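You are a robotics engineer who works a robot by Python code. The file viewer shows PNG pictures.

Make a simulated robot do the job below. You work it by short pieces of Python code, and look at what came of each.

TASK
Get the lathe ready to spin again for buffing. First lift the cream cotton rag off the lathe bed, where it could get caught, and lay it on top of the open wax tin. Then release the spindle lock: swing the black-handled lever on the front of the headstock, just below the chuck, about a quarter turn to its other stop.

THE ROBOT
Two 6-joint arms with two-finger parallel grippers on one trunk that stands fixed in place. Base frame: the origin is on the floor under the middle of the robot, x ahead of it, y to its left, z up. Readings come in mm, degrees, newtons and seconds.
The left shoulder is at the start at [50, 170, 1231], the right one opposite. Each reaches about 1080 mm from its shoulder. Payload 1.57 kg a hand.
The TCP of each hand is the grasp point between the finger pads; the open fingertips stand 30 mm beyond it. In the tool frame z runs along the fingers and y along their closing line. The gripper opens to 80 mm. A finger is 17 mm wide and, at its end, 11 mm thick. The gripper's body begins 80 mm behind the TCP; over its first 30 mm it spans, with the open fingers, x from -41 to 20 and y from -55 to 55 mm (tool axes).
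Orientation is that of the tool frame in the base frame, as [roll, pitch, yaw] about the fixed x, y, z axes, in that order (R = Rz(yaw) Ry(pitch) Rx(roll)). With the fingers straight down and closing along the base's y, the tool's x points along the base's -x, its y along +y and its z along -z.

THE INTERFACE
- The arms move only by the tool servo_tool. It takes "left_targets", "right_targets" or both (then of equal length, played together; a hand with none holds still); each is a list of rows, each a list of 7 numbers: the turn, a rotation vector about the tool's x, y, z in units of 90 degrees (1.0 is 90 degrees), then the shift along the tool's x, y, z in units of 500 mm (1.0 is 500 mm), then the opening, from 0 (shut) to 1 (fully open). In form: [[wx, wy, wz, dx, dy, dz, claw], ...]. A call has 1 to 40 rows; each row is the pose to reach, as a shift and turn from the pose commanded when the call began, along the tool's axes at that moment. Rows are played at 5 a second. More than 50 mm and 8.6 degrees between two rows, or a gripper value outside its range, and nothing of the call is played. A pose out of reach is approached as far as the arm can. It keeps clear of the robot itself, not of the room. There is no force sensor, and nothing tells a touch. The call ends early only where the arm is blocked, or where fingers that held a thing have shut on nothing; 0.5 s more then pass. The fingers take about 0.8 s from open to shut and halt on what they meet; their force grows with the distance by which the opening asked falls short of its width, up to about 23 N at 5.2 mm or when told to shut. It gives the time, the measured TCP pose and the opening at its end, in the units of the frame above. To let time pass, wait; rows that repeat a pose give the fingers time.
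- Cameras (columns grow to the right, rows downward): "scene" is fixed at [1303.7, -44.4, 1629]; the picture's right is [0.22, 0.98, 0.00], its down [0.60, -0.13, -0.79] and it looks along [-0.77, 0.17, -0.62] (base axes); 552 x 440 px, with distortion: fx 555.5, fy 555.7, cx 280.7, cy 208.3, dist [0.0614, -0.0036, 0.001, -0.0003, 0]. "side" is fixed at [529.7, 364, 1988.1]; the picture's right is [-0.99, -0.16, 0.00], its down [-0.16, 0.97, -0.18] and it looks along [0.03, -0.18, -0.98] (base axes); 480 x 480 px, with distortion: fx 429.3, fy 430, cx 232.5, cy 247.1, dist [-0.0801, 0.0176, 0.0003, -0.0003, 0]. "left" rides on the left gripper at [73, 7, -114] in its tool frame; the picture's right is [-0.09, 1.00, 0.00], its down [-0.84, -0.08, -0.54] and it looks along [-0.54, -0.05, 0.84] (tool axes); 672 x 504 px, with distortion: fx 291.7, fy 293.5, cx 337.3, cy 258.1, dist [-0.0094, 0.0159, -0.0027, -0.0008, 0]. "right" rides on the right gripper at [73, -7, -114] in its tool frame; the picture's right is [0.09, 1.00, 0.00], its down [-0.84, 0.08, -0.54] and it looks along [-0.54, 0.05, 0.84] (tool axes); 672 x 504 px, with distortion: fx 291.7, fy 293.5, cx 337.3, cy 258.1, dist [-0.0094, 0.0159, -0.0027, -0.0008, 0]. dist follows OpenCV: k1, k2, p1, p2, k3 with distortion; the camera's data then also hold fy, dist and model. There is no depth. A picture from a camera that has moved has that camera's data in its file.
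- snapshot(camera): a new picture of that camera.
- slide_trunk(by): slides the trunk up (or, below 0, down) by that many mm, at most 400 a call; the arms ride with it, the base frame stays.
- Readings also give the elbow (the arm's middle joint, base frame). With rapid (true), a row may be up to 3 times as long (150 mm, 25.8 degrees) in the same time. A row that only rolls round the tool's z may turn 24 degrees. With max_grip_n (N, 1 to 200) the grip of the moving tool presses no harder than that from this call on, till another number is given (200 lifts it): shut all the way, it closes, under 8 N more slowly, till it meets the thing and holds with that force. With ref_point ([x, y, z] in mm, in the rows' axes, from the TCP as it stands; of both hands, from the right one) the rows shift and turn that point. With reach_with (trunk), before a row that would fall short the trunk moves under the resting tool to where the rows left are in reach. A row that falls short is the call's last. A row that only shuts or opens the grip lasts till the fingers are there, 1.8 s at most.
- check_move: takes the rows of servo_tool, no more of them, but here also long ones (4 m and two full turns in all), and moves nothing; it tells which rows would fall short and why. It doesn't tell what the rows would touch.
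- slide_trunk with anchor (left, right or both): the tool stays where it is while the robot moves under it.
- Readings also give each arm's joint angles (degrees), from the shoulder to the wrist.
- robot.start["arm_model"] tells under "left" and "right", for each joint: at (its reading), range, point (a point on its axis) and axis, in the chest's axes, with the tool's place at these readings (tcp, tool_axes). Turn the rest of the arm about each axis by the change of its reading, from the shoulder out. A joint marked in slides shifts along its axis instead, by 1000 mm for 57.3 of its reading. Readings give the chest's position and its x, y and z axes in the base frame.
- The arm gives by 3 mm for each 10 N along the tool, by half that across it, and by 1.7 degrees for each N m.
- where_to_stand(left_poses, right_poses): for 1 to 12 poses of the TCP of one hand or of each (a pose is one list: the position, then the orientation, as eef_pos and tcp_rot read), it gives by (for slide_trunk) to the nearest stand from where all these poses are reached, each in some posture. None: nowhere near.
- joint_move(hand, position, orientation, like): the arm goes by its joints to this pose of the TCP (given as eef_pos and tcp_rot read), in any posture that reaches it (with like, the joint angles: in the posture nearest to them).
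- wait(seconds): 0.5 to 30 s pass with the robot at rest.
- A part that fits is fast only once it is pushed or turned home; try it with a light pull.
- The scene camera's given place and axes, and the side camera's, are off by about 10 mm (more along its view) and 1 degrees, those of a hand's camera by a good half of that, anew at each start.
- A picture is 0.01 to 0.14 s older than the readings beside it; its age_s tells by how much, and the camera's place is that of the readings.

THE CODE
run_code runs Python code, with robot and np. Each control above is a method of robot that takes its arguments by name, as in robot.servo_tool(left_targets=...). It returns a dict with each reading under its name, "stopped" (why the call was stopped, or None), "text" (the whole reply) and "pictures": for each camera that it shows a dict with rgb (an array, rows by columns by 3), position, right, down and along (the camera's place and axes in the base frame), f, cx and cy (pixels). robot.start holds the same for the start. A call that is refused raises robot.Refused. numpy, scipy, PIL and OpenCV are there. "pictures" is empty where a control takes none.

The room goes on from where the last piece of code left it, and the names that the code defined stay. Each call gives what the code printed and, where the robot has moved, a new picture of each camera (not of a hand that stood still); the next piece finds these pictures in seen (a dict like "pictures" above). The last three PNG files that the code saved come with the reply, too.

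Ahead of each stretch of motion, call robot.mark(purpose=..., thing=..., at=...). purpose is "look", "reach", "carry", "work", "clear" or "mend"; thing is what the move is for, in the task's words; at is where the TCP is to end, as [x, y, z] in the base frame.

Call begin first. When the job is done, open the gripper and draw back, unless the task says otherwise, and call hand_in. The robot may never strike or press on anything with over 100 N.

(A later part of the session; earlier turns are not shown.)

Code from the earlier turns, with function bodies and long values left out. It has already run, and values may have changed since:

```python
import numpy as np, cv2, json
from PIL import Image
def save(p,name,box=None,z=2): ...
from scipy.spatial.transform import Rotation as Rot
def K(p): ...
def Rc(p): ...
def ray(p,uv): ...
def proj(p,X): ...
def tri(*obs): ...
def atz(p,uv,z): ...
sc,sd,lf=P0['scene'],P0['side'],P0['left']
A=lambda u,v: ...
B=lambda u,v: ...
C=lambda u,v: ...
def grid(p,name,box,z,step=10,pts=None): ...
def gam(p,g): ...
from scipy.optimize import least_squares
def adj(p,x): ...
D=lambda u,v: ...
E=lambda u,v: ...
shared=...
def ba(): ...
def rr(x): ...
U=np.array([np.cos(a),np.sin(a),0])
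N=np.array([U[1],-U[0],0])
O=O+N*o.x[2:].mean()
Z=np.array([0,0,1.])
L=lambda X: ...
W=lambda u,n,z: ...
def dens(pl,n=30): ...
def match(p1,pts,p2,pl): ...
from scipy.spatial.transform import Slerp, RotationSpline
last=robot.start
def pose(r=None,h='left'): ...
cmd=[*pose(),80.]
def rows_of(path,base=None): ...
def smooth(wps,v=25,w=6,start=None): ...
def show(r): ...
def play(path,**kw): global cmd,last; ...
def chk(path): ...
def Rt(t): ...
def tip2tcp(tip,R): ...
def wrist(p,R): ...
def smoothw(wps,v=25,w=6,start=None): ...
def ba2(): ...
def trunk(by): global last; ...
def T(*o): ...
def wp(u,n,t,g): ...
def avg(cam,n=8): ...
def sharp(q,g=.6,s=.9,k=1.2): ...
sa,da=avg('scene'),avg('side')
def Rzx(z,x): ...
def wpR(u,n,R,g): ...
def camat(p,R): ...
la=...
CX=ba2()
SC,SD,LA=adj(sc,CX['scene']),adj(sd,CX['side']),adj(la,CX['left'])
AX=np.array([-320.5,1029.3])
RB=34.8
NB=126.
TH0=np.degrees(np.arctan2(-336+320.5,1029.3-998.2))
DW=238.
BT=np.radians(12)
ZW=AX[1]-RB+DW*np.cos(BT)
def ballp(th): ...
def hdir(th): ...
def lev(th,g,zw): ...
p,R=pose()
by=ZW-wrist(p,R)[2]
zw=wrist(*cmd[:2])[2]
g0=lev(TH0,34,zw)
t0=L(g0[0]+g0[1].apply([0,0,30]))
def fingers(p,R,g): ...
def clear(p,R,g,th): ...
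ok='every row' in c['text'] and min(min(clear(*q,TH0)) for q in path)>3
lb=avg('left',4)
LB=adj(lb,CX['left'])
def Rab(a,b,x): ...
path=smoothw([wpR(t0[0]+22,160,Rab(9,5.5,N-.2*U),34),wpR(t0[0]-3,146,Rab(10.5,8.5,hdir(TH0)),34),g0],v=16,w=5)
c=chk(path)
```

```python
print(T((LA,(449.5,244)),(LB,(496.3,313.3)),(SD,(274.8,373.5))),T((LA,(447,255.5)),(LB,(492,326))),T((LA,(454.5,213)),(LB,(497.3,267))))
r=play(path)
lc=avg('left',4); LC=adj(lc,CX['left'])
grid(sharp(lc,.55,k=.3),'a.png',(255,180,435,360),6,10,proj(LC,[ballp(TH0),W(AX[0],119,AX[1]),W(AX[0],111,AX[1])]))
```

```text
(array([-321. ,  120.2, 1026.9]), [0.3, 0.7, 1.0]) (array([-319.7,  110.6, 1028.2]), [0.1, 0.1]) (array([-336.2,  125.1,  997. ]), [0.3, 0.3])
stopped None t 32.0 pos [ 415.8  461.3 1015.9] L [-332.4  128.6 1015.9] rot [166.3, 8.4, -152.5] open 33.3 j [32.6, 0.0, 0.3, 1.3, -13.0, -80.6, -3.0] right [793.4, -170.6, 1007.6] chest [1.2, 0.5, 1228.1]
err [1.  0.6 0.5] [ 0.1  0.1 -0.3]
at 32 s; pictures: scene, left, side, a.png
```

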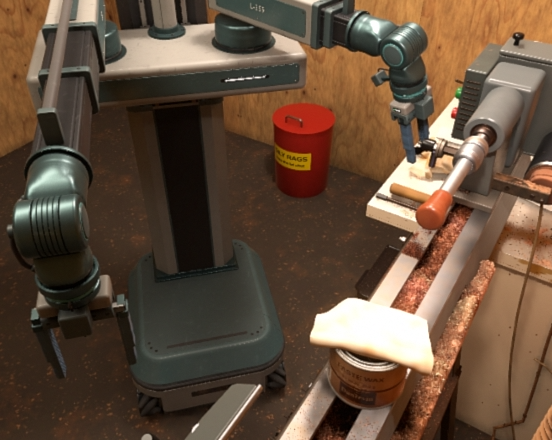

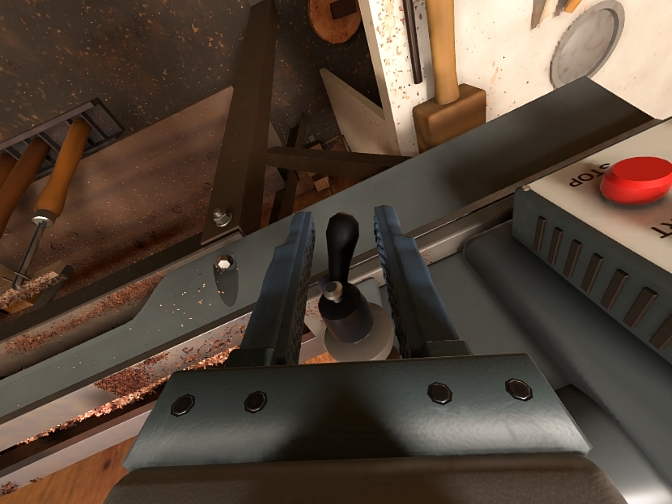

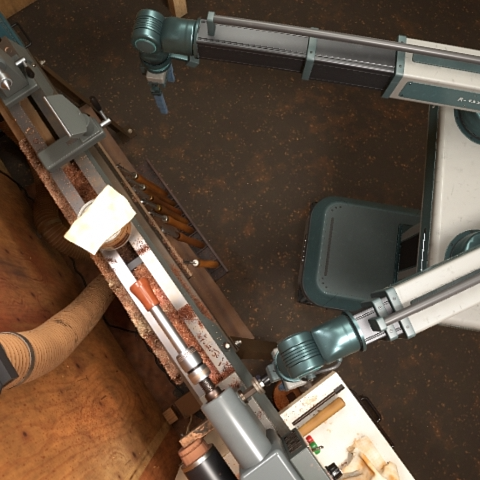

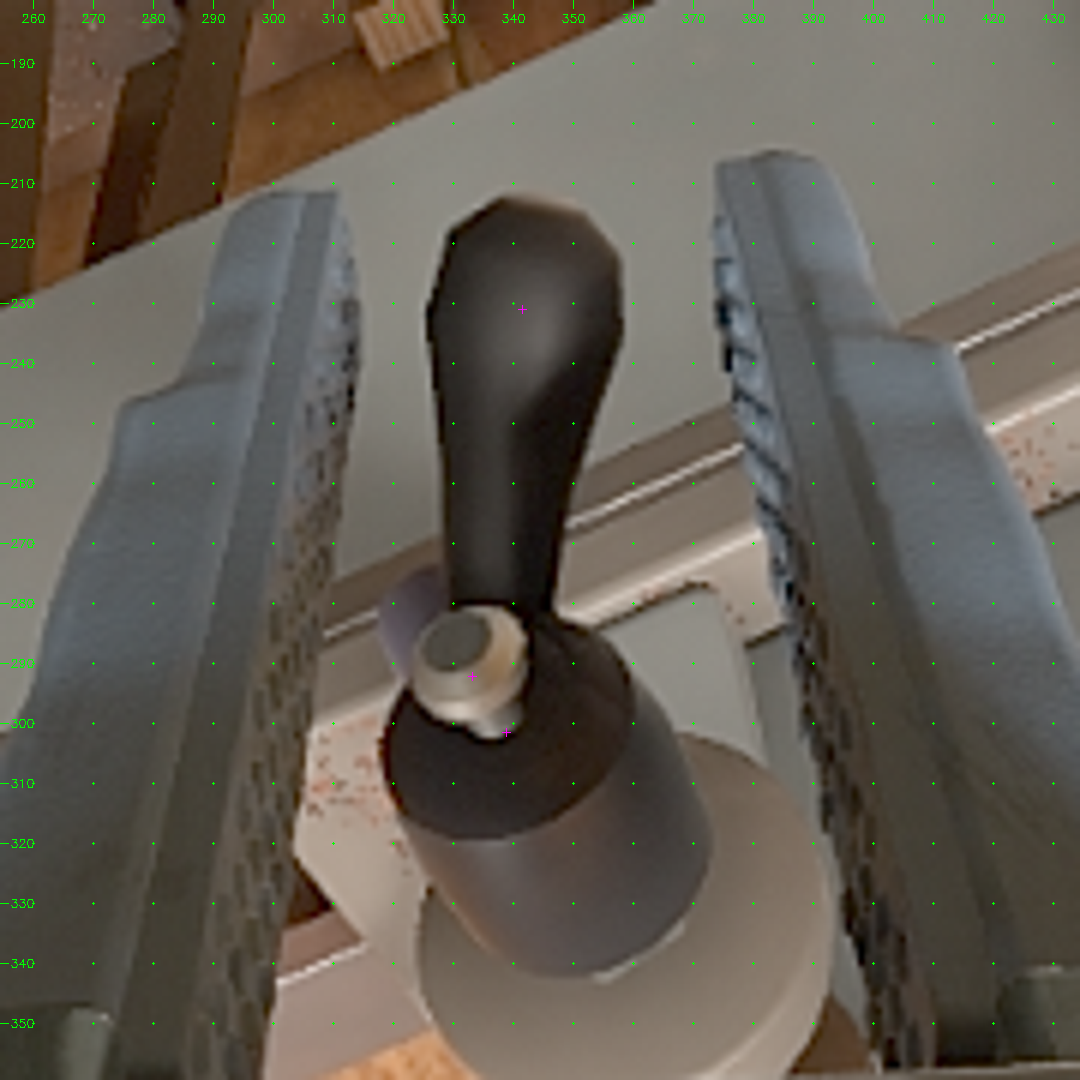

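```python
print(T((LA,(449.5,244)),(LB,(496.3,313.3)),(LC,(331,286.5))),T((LA,(447,255.5)),(LB,(492,326)),(LC,(339,300))),T((LA,(454.5,213)),(LB,(497.3,267)),(LC,(342,229))))
robot.mark(purpose='work',thing='black-handled spindle lock lever',at=[float(x) for x in lev(TH0+90,0,zw)[0]])
path=[lev(TH0,0,zw)]+[lev(TH0+d,0,zw) for d in (3,6,9)]
r=play(path,max_grip_n=8)
def look(th,name='a.png'):
    l=avg('left',3); Lx=adj(l,CX['left'])
    grid(sharp(l,.55,k=.3),name,(255,180,435,360),6,10,proj(Lx,[ballp(TH0),ballp(th),W(AX[0],119,AX[1])]))
    s_=avg('scene',3); grid(sharp(s_,.6,k=.5),'b.png',(385,115,475,190),11,10)
    return Lx
LD=look(TH0+9)
```

```text
(array([-320.5,  120.1, 1026.8]), [0.3, 0.3, 0.3]) (array([-320.5,  109.4, 1027.2]), [0.2, 0.3, 0.2]) (array([-336.6,  124.8,  996.2]), [0.2, 0.6, 0.6])
stopped None t 34.7 pos [ 418.2  460.4 1014.4] L [-330.1  127.5 1014.4] rot [170.0, 10.6, -146.8] open 17.9 j [33.5, 0.0, 0.3, 1.2, -10.2, -79.6, 1.7] right [793.3, -169.1, 1006.3] chest [0.7, 0.8, 1228.1]
err [0.5 2.7 0.8] [-0.  -0.3  0.1]
at 35 s; pictures: scene, left, side, a.png, b.png
```

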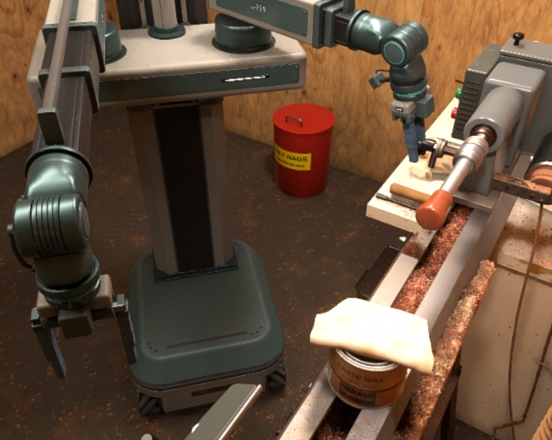

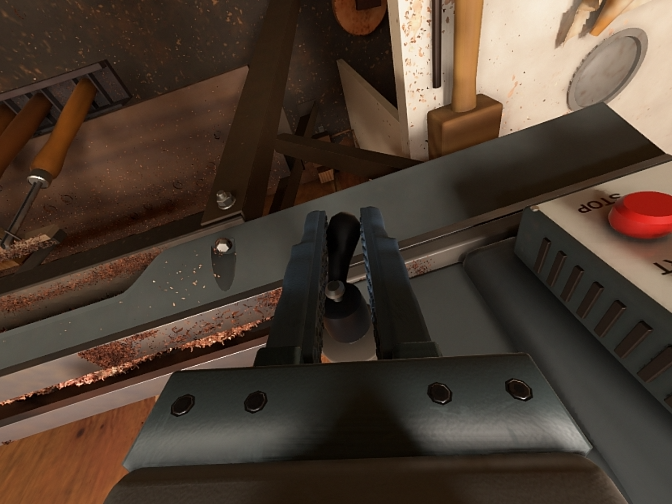

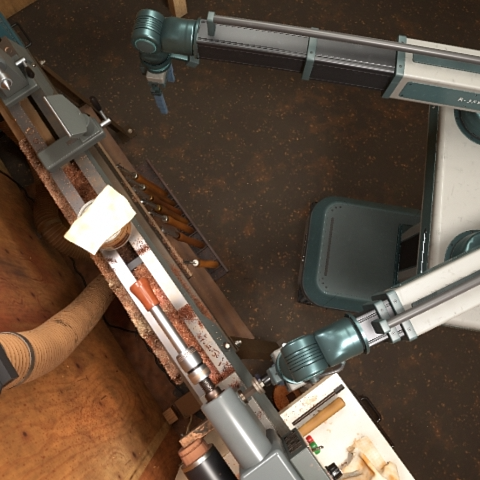

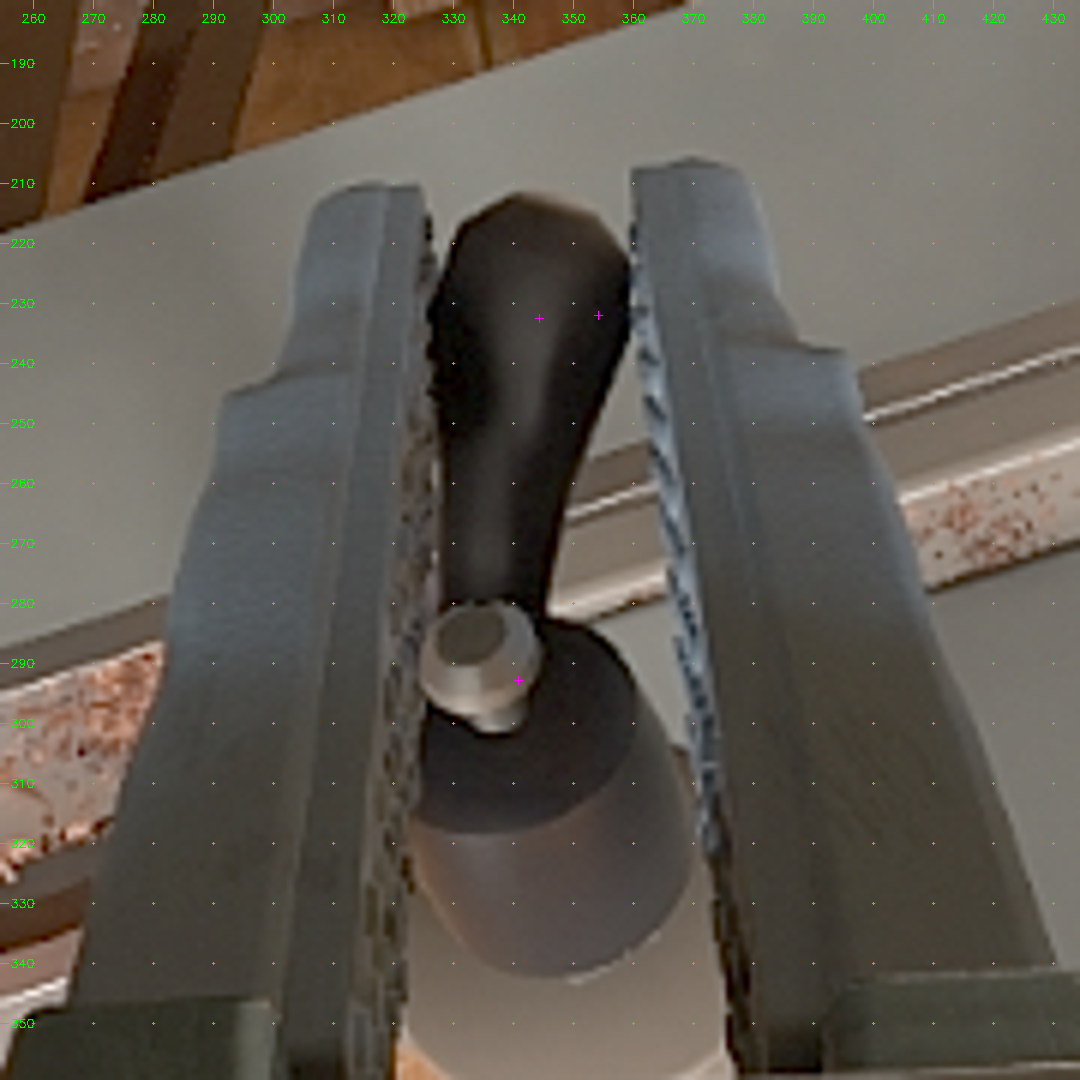

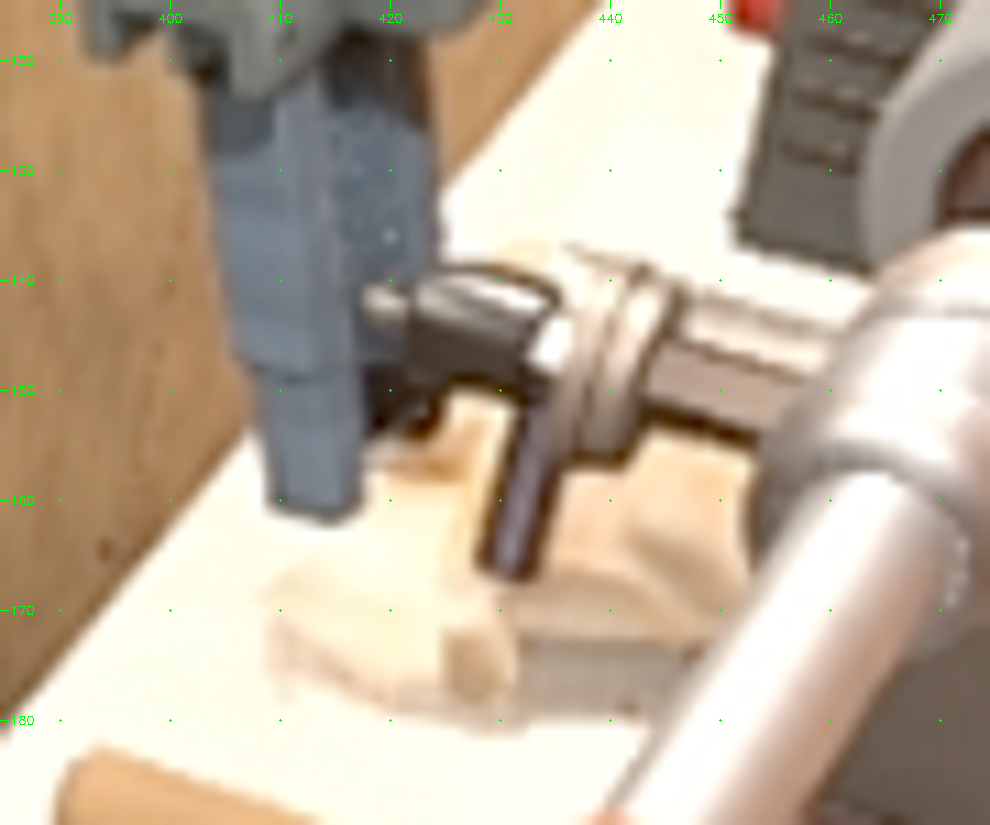

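```python
AX=np.array([-320.5,1027.1]); B0=np.array([-336.6,124.8,996.2])
RB2=np.hypot(B0[0]-AX[0],B0[2]-AX[1]); TH02=np.degrees(np.arctan2(B0[0]-AX[0],AX[1]-B0[2])); print(RB2,TH02)
AXm=AX.copy(); AX=np.array([-320.5,1029.3])
def ballm(th): th=np.radians(th); return W(AXm[0]+RB2*np.sin(th),B0[1],AXm[1]-RB2*np.cos(th))
SCR=W(-320.5,120.1,1026.8)
def angle(Lx,uvb,uvs):
    d=np.array(uvs)-proj(Lx,[SCR])[0]
    ths=np.arange(-140,100,.25); e=np.linalg.norm(proj(Lx,[ballm(t) for t in ths])+d*.9-uvb,axis=1); print('screw offset px',d.round(1),'turn',ths[e.argmin()]-TH02,'res',e.min())
angle(LC,(342,229),(331,286.5)); angle(LD,(343,228.5),(332.7,285.7))
s2,d2=avg('scene',6),avg('side',6)
def pair(a,b,box,z,name,g=.6):
    ims=[Image.fromarray(sharp(x,g,k=.5)['rgb']).crop(box) for x in (a,b)]
    ims=[np.array(i.resize((i.width*z,i.height*z),Image.BICUBIC)) for i in ims]; Image.fromarray(np.hstack(ims)).save(name)
pair(sa,s2,(410,132,450,175),16,'a.png'); pair(da,d2,(245,362,285,402),16,'b.png',.5)
for t in (5,10,15,20,25,30): print(t,proj(SC,[W(AXm[0]+42*np.sin(np.radians(t)),86,AXm[1]-42*np.cos(np.radians(t)))]).round(2),proj(SD,[W(AXm[0]+42*np.sin(np.radians(t)),86,AXm[1]-42*np.cos(np.radians(t)))]).round(2))
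print(last['text'])
```

```text
34.84278978497549 -27.52111793047985
screw offset px [-0.3 -0.6] turn 0.02111793047984989 res 0.6375177276702344
screw offset px [-6.7 -2. ] turn 5.52111793047985 res 1.0669718610010883
5 [[430.58 165.57]] [[259.4  378.73]]
10 [[429.99 166.23]] [[258.46 377.41]]
15 [[429.45 166.76]] [[257.54 376.13]]
20 [[428.94 167.13]] [[256.65 374.9 ]]
25 [[428.47 167.36]] [[255.79 373.72]]
30 [[428.05 167.44]] [[254.97 372.6 ]]
time_s: 34.7
left_eef_pos: [418.2, 460.4, 1014.4]
left_tcp_rot: [170.0, 10.6, -146.8]
left_opening: 17.9
left_joint angles: [33.5, 0.0, 0.3, 1.2, -10.2, -79.6, 1.7]
left_elbow: [321.5, 349.7, 1228.8]
right_eef_pos: [793.3, -169.1, 1006.3]
right_tcp_rot: [-180.0, -0.1, 180.0]
right_opening: 79.9
right_joint angles: [0.0, 0.0, 8.4, 11.2, 0.0, -90.1, 0.0]
right_elbow: [691.7, -171.4, 1231.7]
left joints allow a turn about the tool's z of: [170.0, -170.0]
trunk travel left (down, up): [-733.0, 237.0]
chest position: [0.7, 0.8, 1228.1]
chest axes: [[1.0, 0.0001, -0.0009], [-0.0001, 1.0, -0.0006], [0.0009, 0.0006, 1.0]]
at 35 s; pictures: a.png, b.png
```

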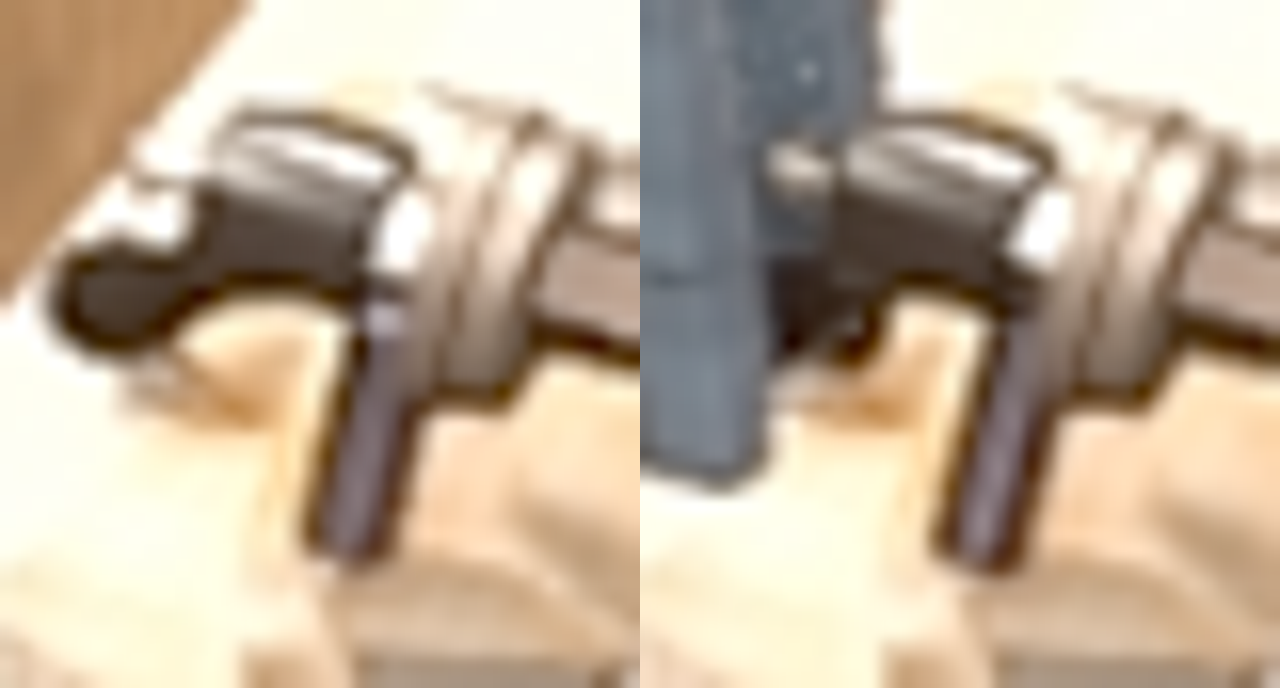

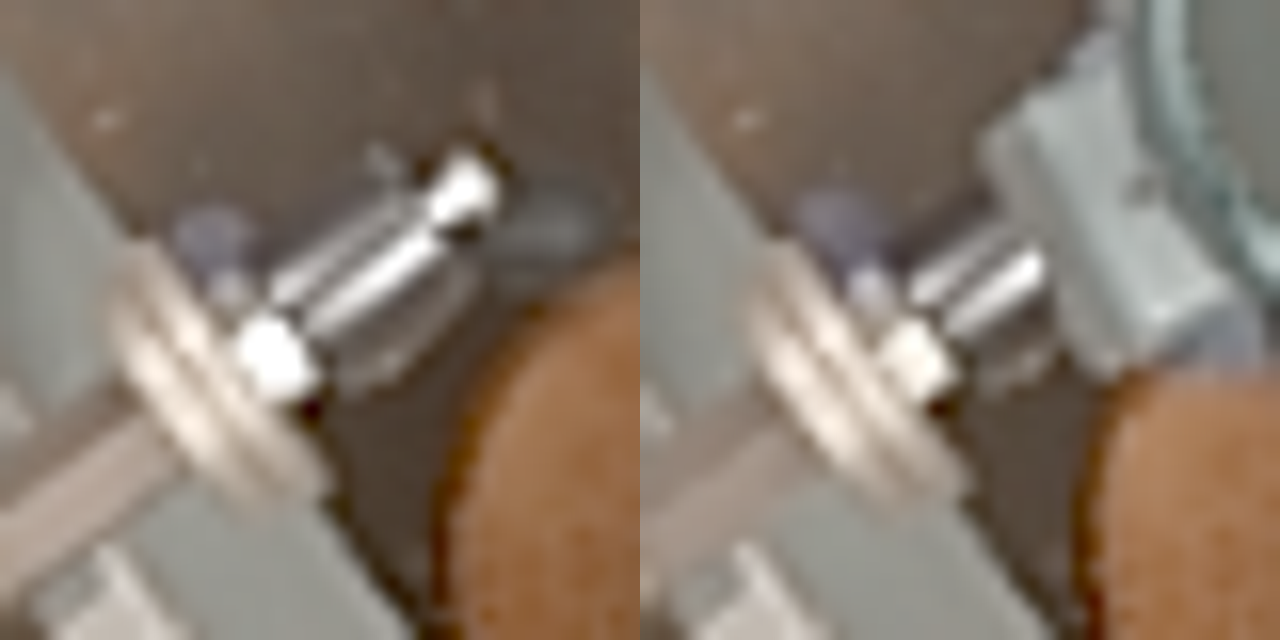

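```python
r=play([lev(TH0+d,0,zw) for d in (13,17,21)])
print(r['chest axes'])
LE=look(TH0+21)
```

```text
stopped None t 35.7 pos [ 423.3  455.7 1013.2] L [-323.1  127.2 1013.2] rot [174.7, 12.0, -137.3] open 18.5 j [34.2, 0.0, 0.3, 1.2, -7.0, -78.9, 9.7] right [793.5, -169.0, 1006.1] chest [2.4, 0.7, 1227.9]
err [1.3 2.3 1. ] [-0.4 -0.1  0.2]
[[1.0, 0.0, -0.0012], [0.0, 1.0, -0.0008], [0.0012, 0.0008, 1.0]]
at 36 s; pictures: scene, left, side, a.png, b.png
```

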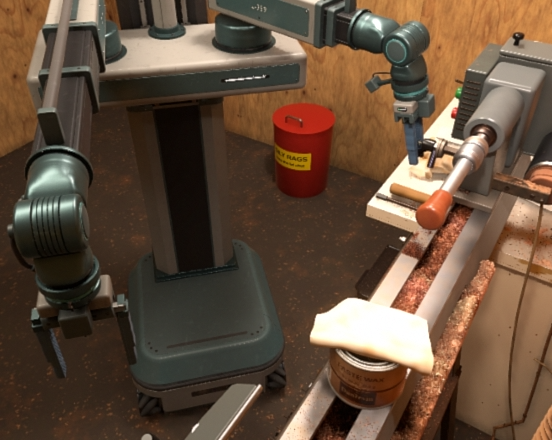

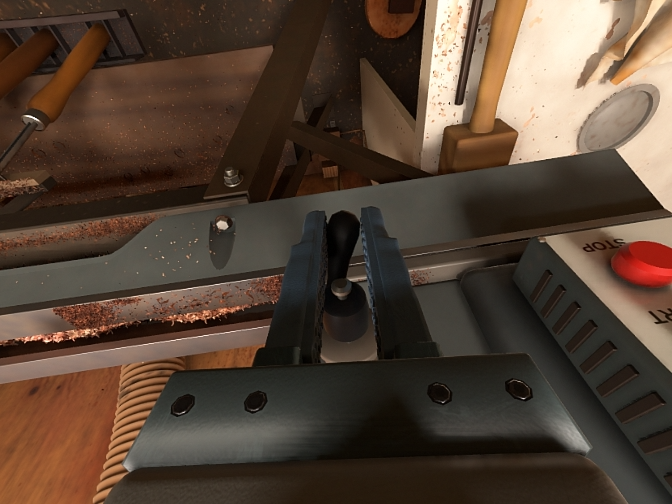

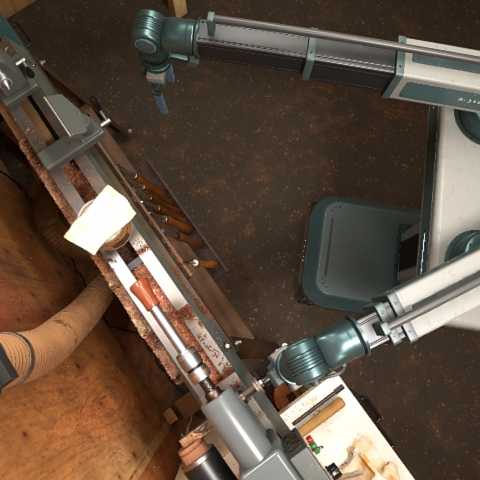

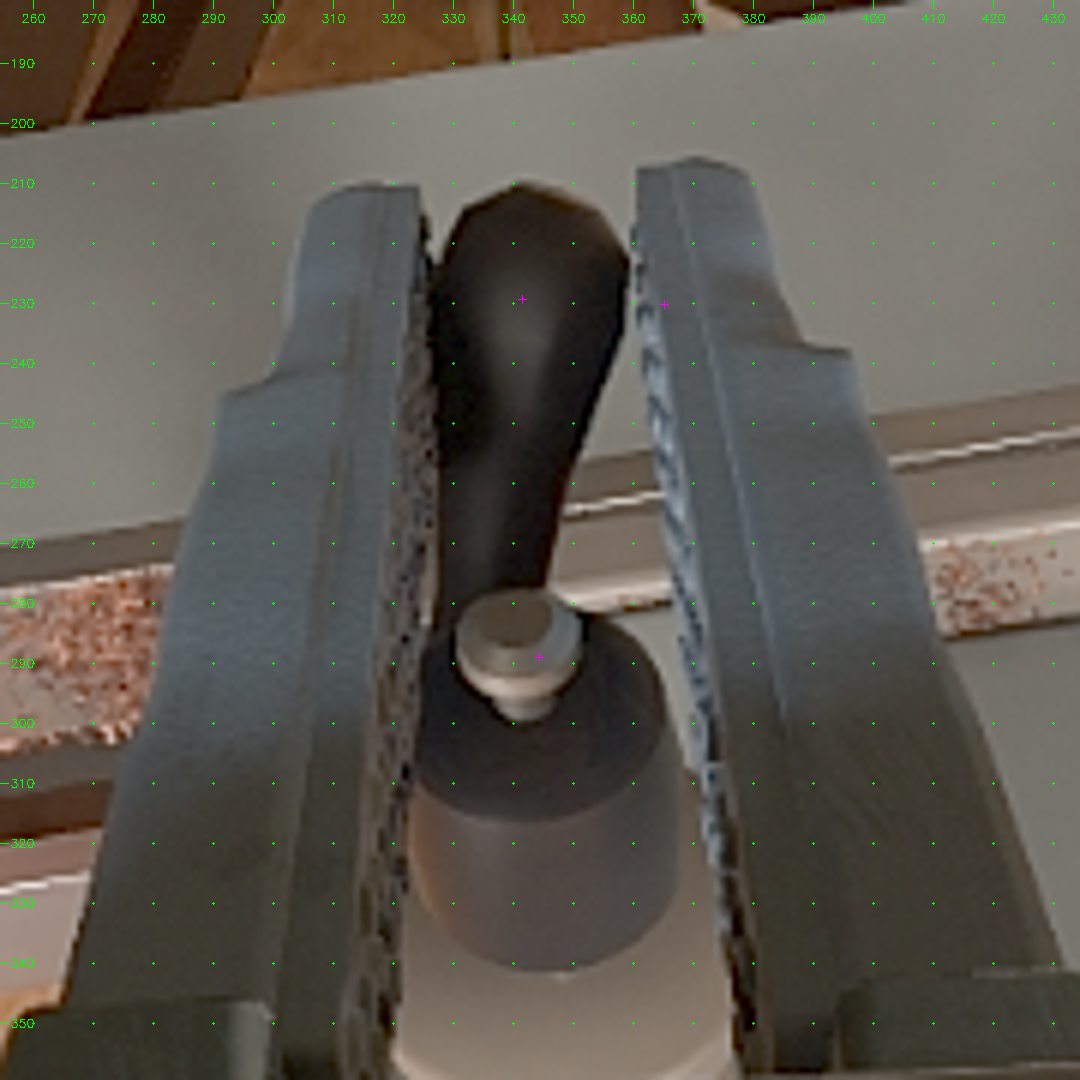

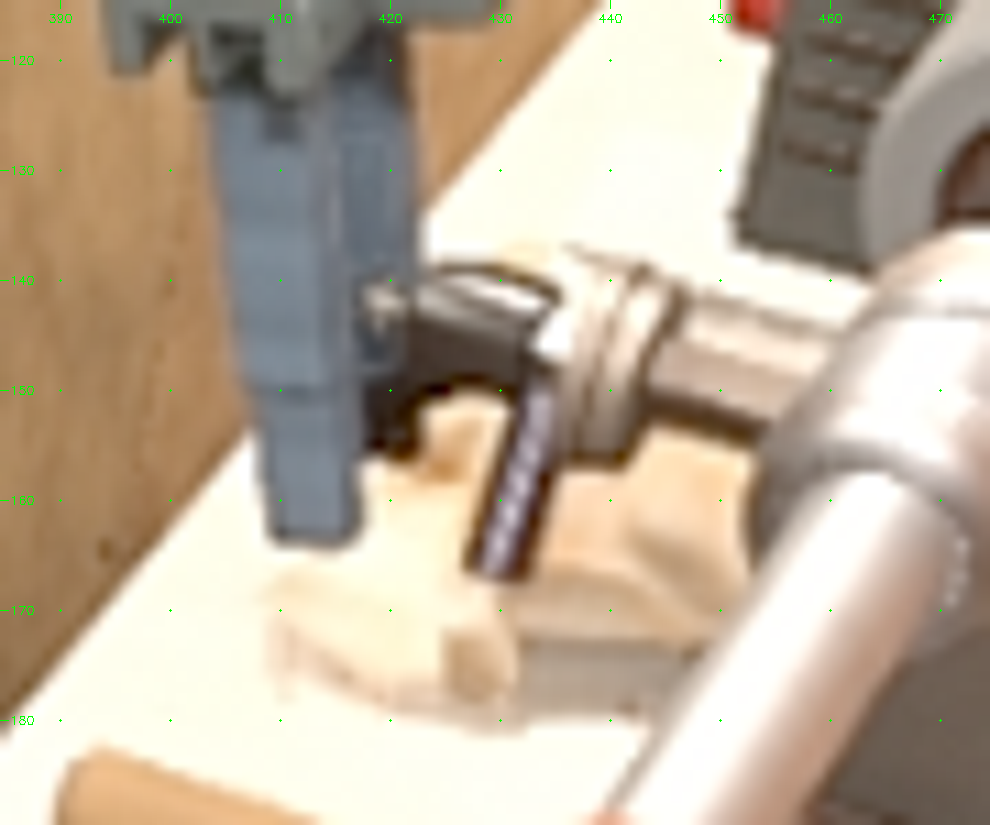

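```python
angle(LE,(342.5,227),(340.5,282.5))
def lev2(th,g):
    p,R,g=lev(th,g,ZW); p[2]+=zw-ZW; return (p,R,g)
path=[lev2(TH0+d,0) for d in np.linspace(25,84,13)]
c=chk(path)
if 'every row' in c['text']:
    r=play(path); print(r['chest axes'])
    LF2=look(TH0+84)
```

```text
screw offset px [-3. -1.] turn 18.52111793047985 res 0.46403964774995066
13 every row is in reach
stopped None t 39.0 pos [ 437.4  439.3 1025.5] L [-301.6  128.8 1025.5] rot [-156.4, -1.4, -100.6] open 19.8 j [43.8, 0.0, 0.1, 0.8, 20.4, -77.6, 33.6] right [792.9, -169.7, 1007.9] chest [1.1, 1.5, 1228.7]
err [-2.1  3.5 -0.9] [-0.8 -0.5 -0.2]
[[1.0, 0.0002, -0.0008], [-0.0002, 1.0, -0.0013], [0.0008, 0.0013, 1.0]]
at 39 s; pictures: scene, left, side, a.png, b.png
```

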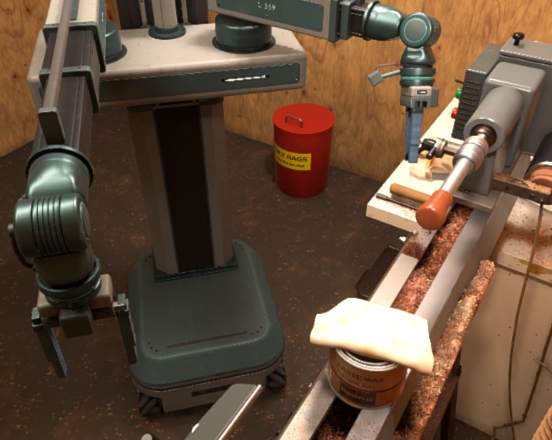

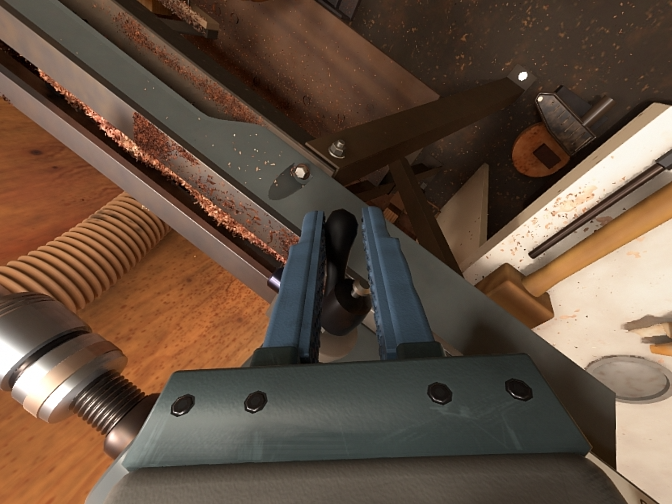

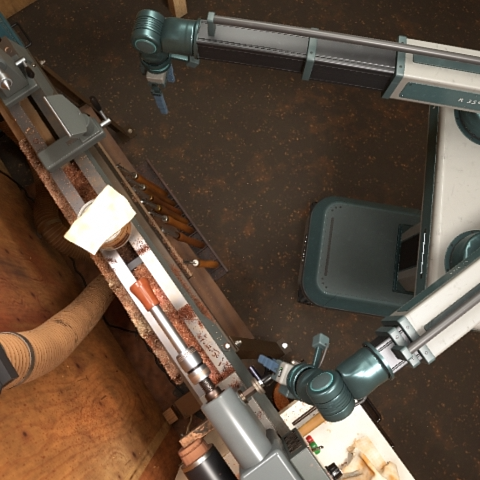

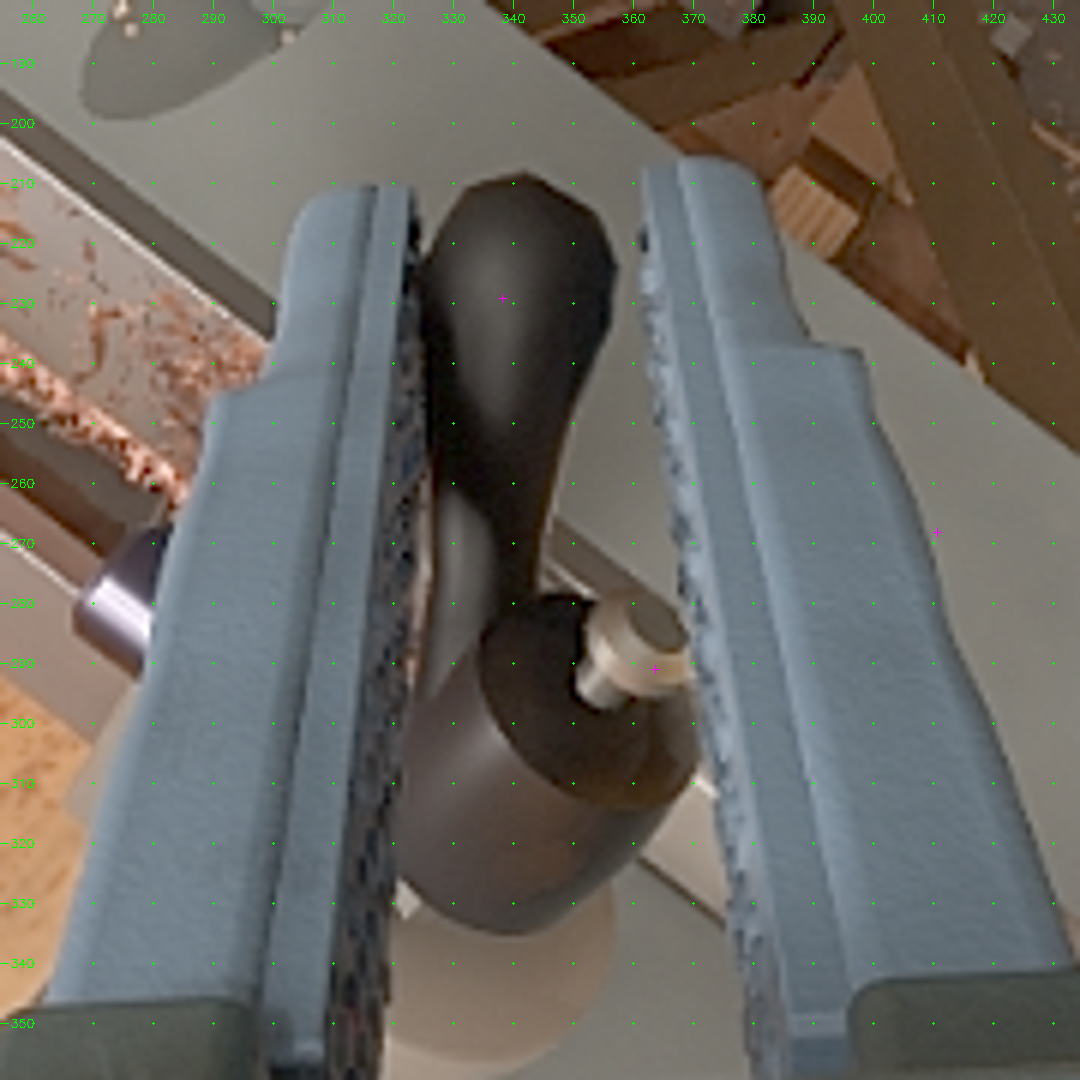

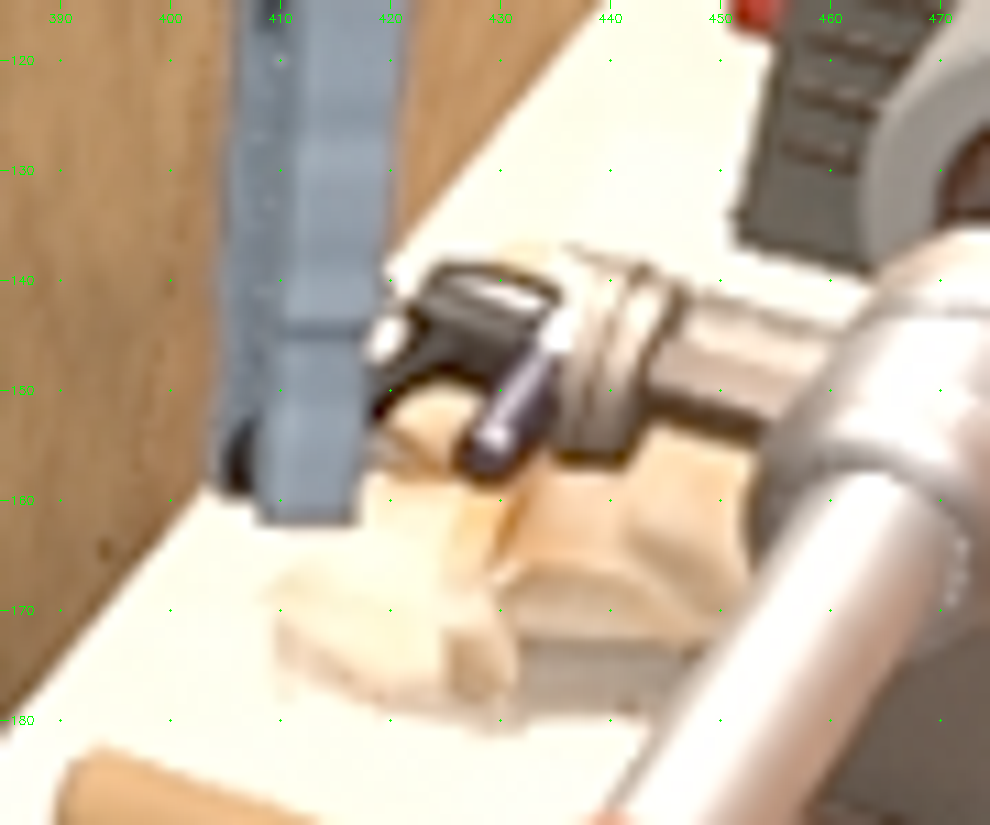

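```python
angle(LF2,(341,225.5),(363.7,283.5))
def intool(X,r=None):
    p,R=pose(r); return R.inv().apply(X-p).round(1)
for t in (75,80,85): print(t,intool(ballm(TH02+t)))
print('screw',intool(SCR),'hubface',intool(W(-320.5,109.4,1027.2)))
p,R=pose(); F=fingers(p,R,last['left_opening']); Fl=np.c_[(F-O)@U,(F-O)@N,F[:,2]]; rr=np.hypot(Fl[:,0]-AXm[0],Fl[:,2]-AXm[1]); print('min n near axis',Fl[rr<13,1].min())
s3,d3=avg('scene',6),avg('side',6)
pinp=lambda t:W(AXm[0]+42*np.sin(np.radians(t)),86,AXm[1]-42*np.cos(np.radians(t)))
grid(sharp(s3,.6,k=.5),'a.png',(400,130,455,175),18,10,proj(SC,[pinp(t) for t in range(10,130,10)]))
grid(sharp(d3,.5,k=.5),'b.png',(238,348,298,402),17,10,proj(SD,[pinp(t) for t in range(10,130,10)]))
```

```text
screw offset px [-2.9 -3.4] turn 79.77111793047985 res 0.397872453682368
75 [ 0.   1.6 23.2]
80 [ 1.2 -0.8 21.8]
85 [ 2.2 -3.1 20.1]
screw [-17.8   9.1  -5.9] hubface [-26.6   3.3  -4. ]
min n near axis 126.37275404030505
at 39 s; pictures: a.png, b.png
```

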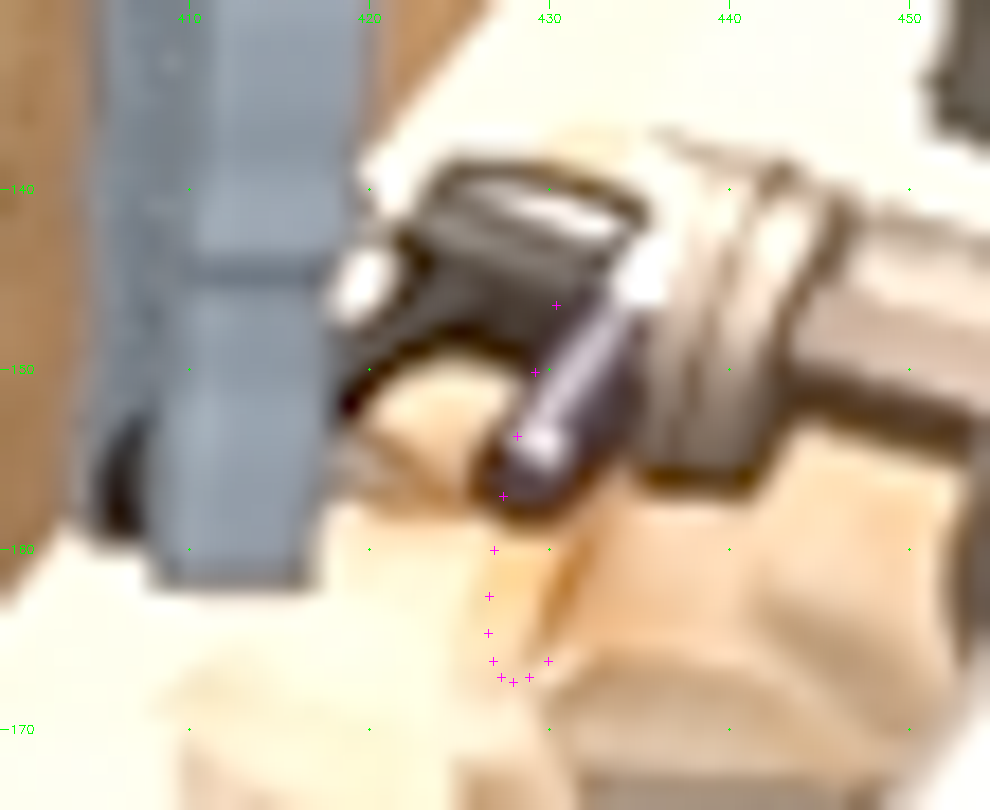

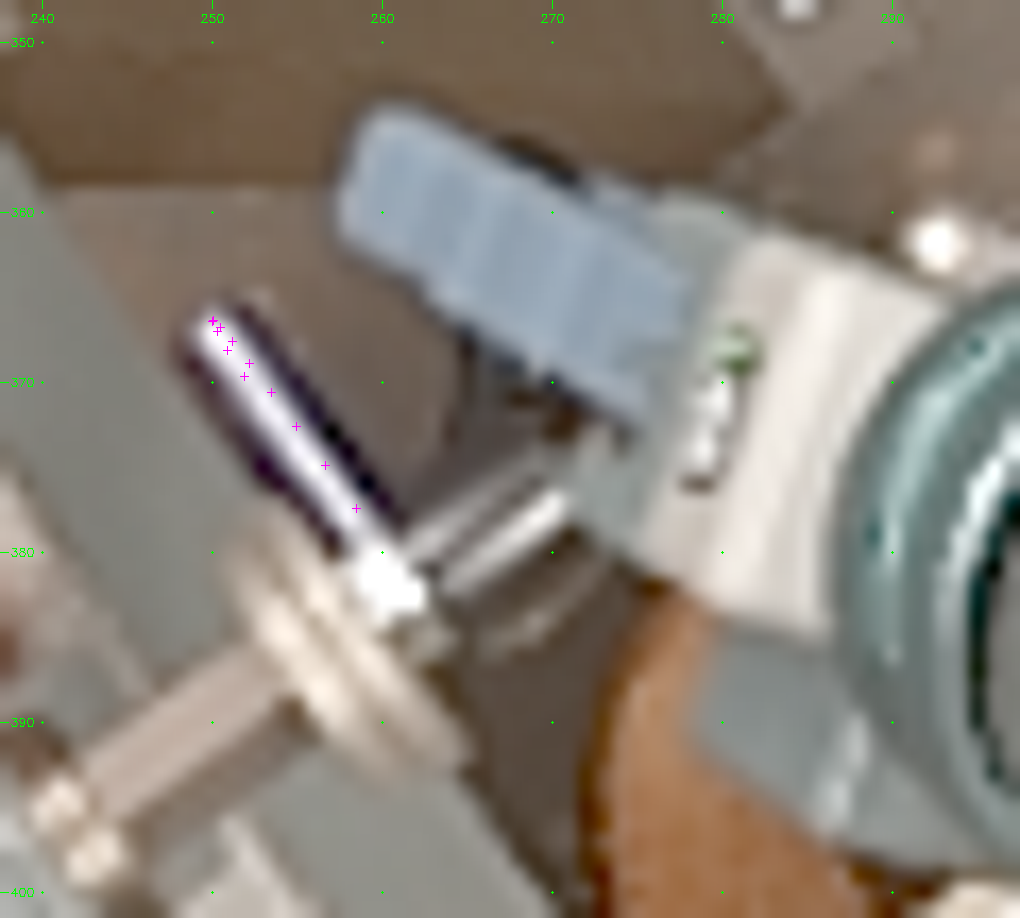

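```python
def lev3(th,g,dz):
    p,R,g=lev(th,g,ZW+dz); p[2]+=zw-ZW-dz; return (p,R,g)
r=play([lev3(TH0+d,0,dz) for d,dz in ((87.5,.4),(91,.8),(94,1.2))]); print(r['chest axes'])
LG=look(TH0+94)
```

```text
stopped None t 40.3 pos [ 436.   437.  1029.4] L [-300.9  131.4 1029.4] rot [-154.6, -4.9, -96.4] open 23.5 j [44.9, 0.0, 0.1, 0.8, 23.0, -78.0, 37.2] right [792.6, -169.6, 1008.3] chest [0.6, 1.8, 1228.8]
err [-5.   2.7 -0.9] [-0.8 -0.6 -0.3]
[[1.0, 0.0, -0.0004], [0.0, 1.0, -0.0016], [0.0004, 0.0016, 1.0]]
at 44 s; pictures: scene, left, side, a.png, b.png
```

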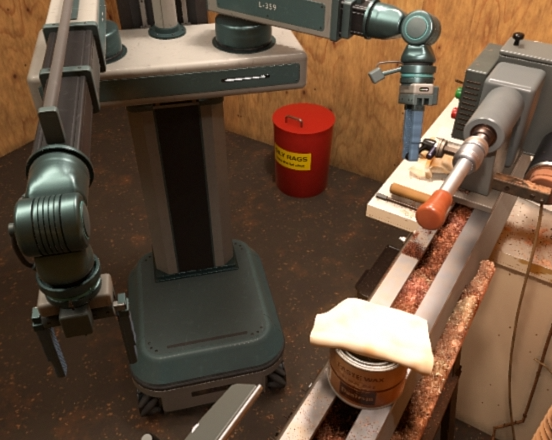

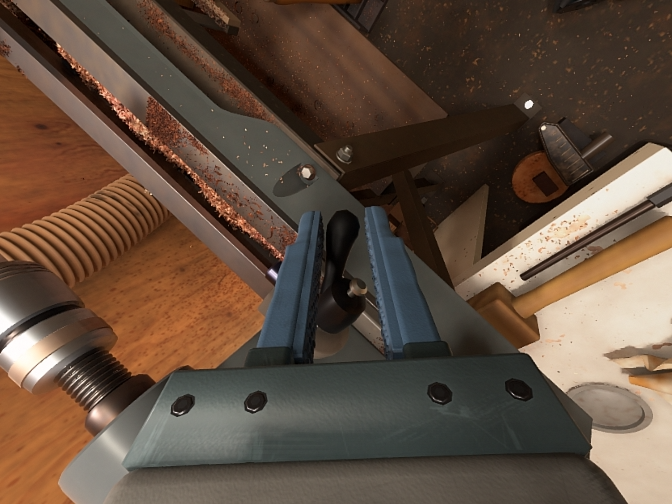

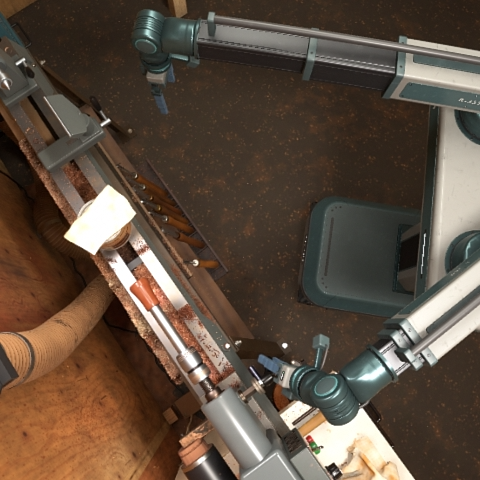

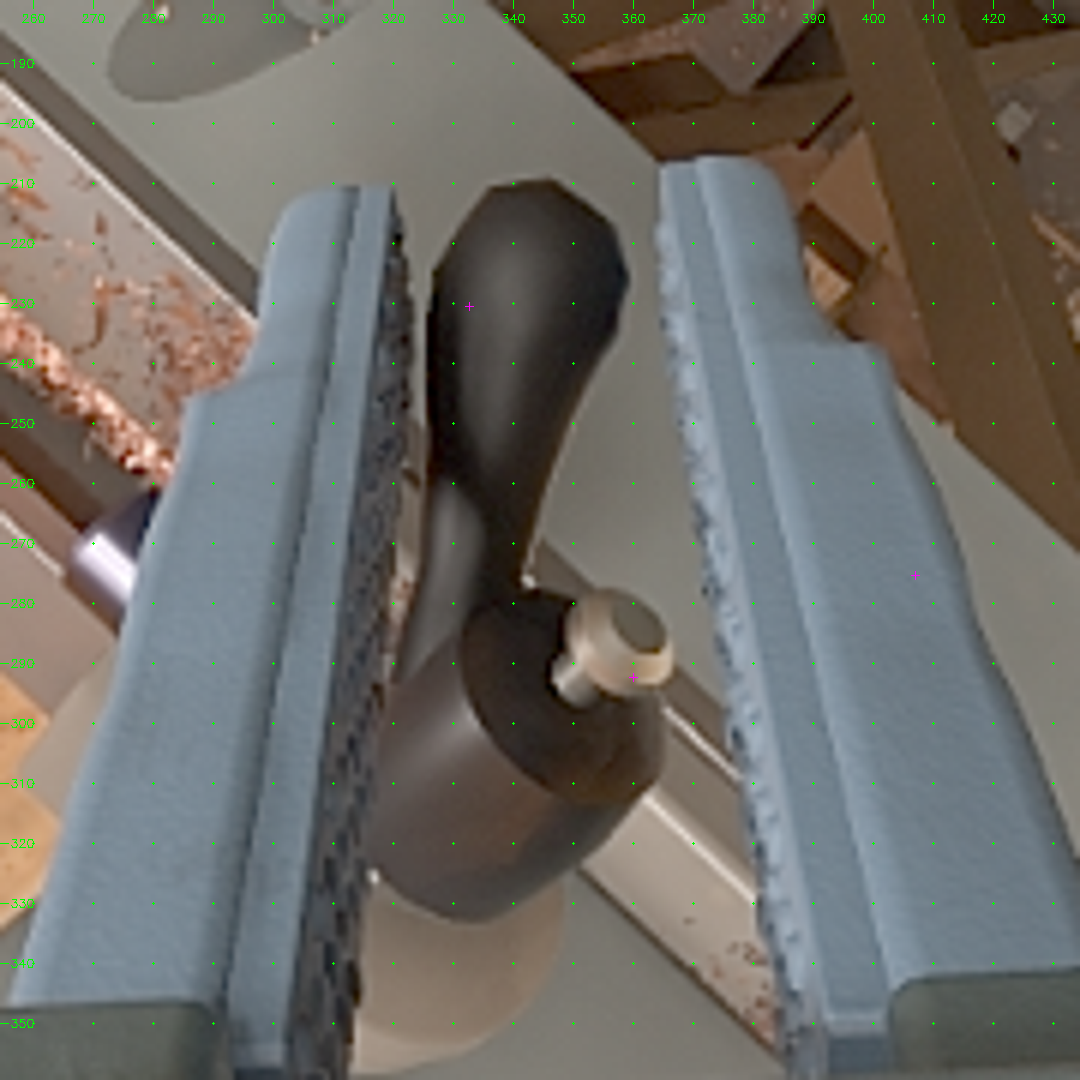

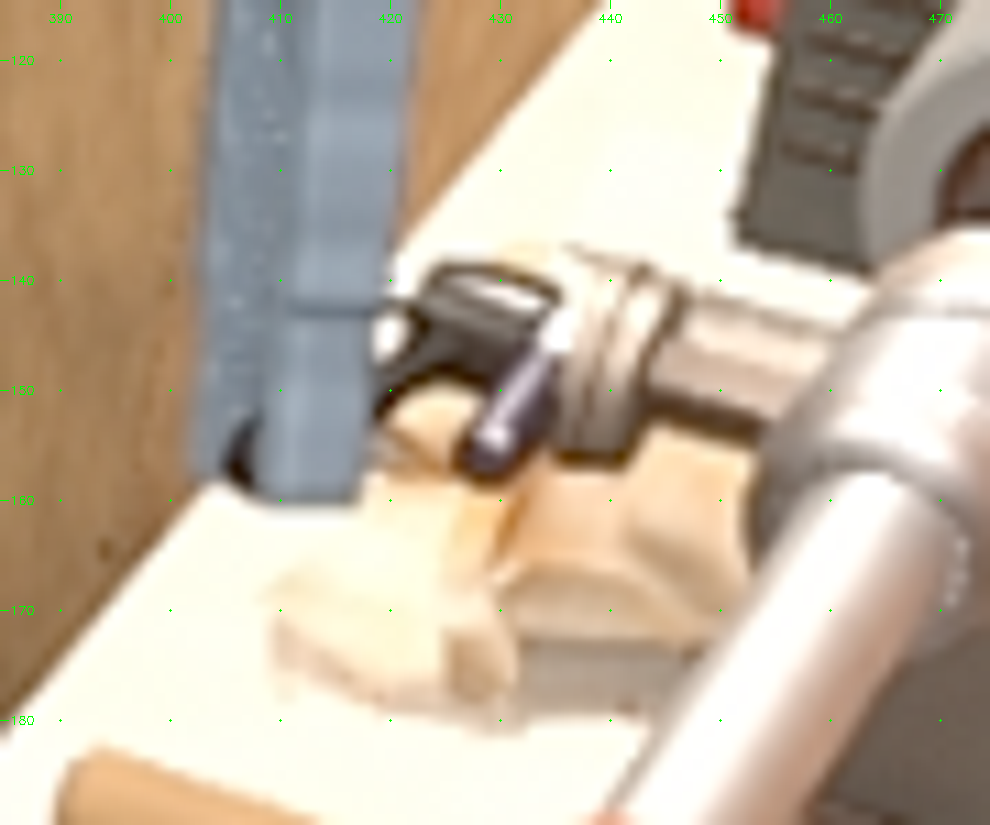

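```python
q=robot.snapshot(camera='left'); print(q['text'])
angle(LG,(342.5,226.5),(360.8,283))
s4,d4=avg('scene',6),avg('side',6)
def shift(a,b,box):
    A_=a['f32'][box[1]:box[3],box[0]:box[2]].mean(2); Bf=b['f32'].mean(2)
    from scipy.ndimage import map_coordinates
    yy,xx=np.mgrid[box[1]:box[3],box[0]:box[2]]
    o=least_squares(lambda x:(map_coordinates(Bf,[yy+x[1],xx+x[0]],order=3)*x[2]+x[3]-A_).ravel(),[0.01,0.01,1,0],diff_step=None,x_scale=[1,1,1,10],method='lm') if False else None
    best=min(((1-np.corrcoef(map_coordinates(Bf,[yy+dy,xx+dx],order=1).ravel(),A_.ravel())[0,1],dx,dy) for dx in np.arange(-1,1.01,.05) for dy in np.arange(-1.5,1.51,.05)))
    return np.round(best,3)
print('pin shift',shift(s3,s4,(425,151,433,160)))
pair(s3,s4,(400,130,445,170),14,'a.png'); pair(d3,d4,(240,348,290,395),13,'b.png',.5)
q=robot.snapshot(camera='left'); print(q['text']); print(q['pictures']['left']['position'],LG['position'])
grid(gam(q['pictures']['left'],.55),'c.png',(290,190,410,340),7,10)
```

```text
taken
screw offset px [-2.4 -5.6] turn 81.02111793047985 res 1.003655784336279
pin shift [0. 0. 0.]
taken
[ 374.9  380.1 1134.3] [ 374.64249196  378.78779315 1142.6375599 ]
at 54 s; pictures: a.png, b.png, c.png
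```

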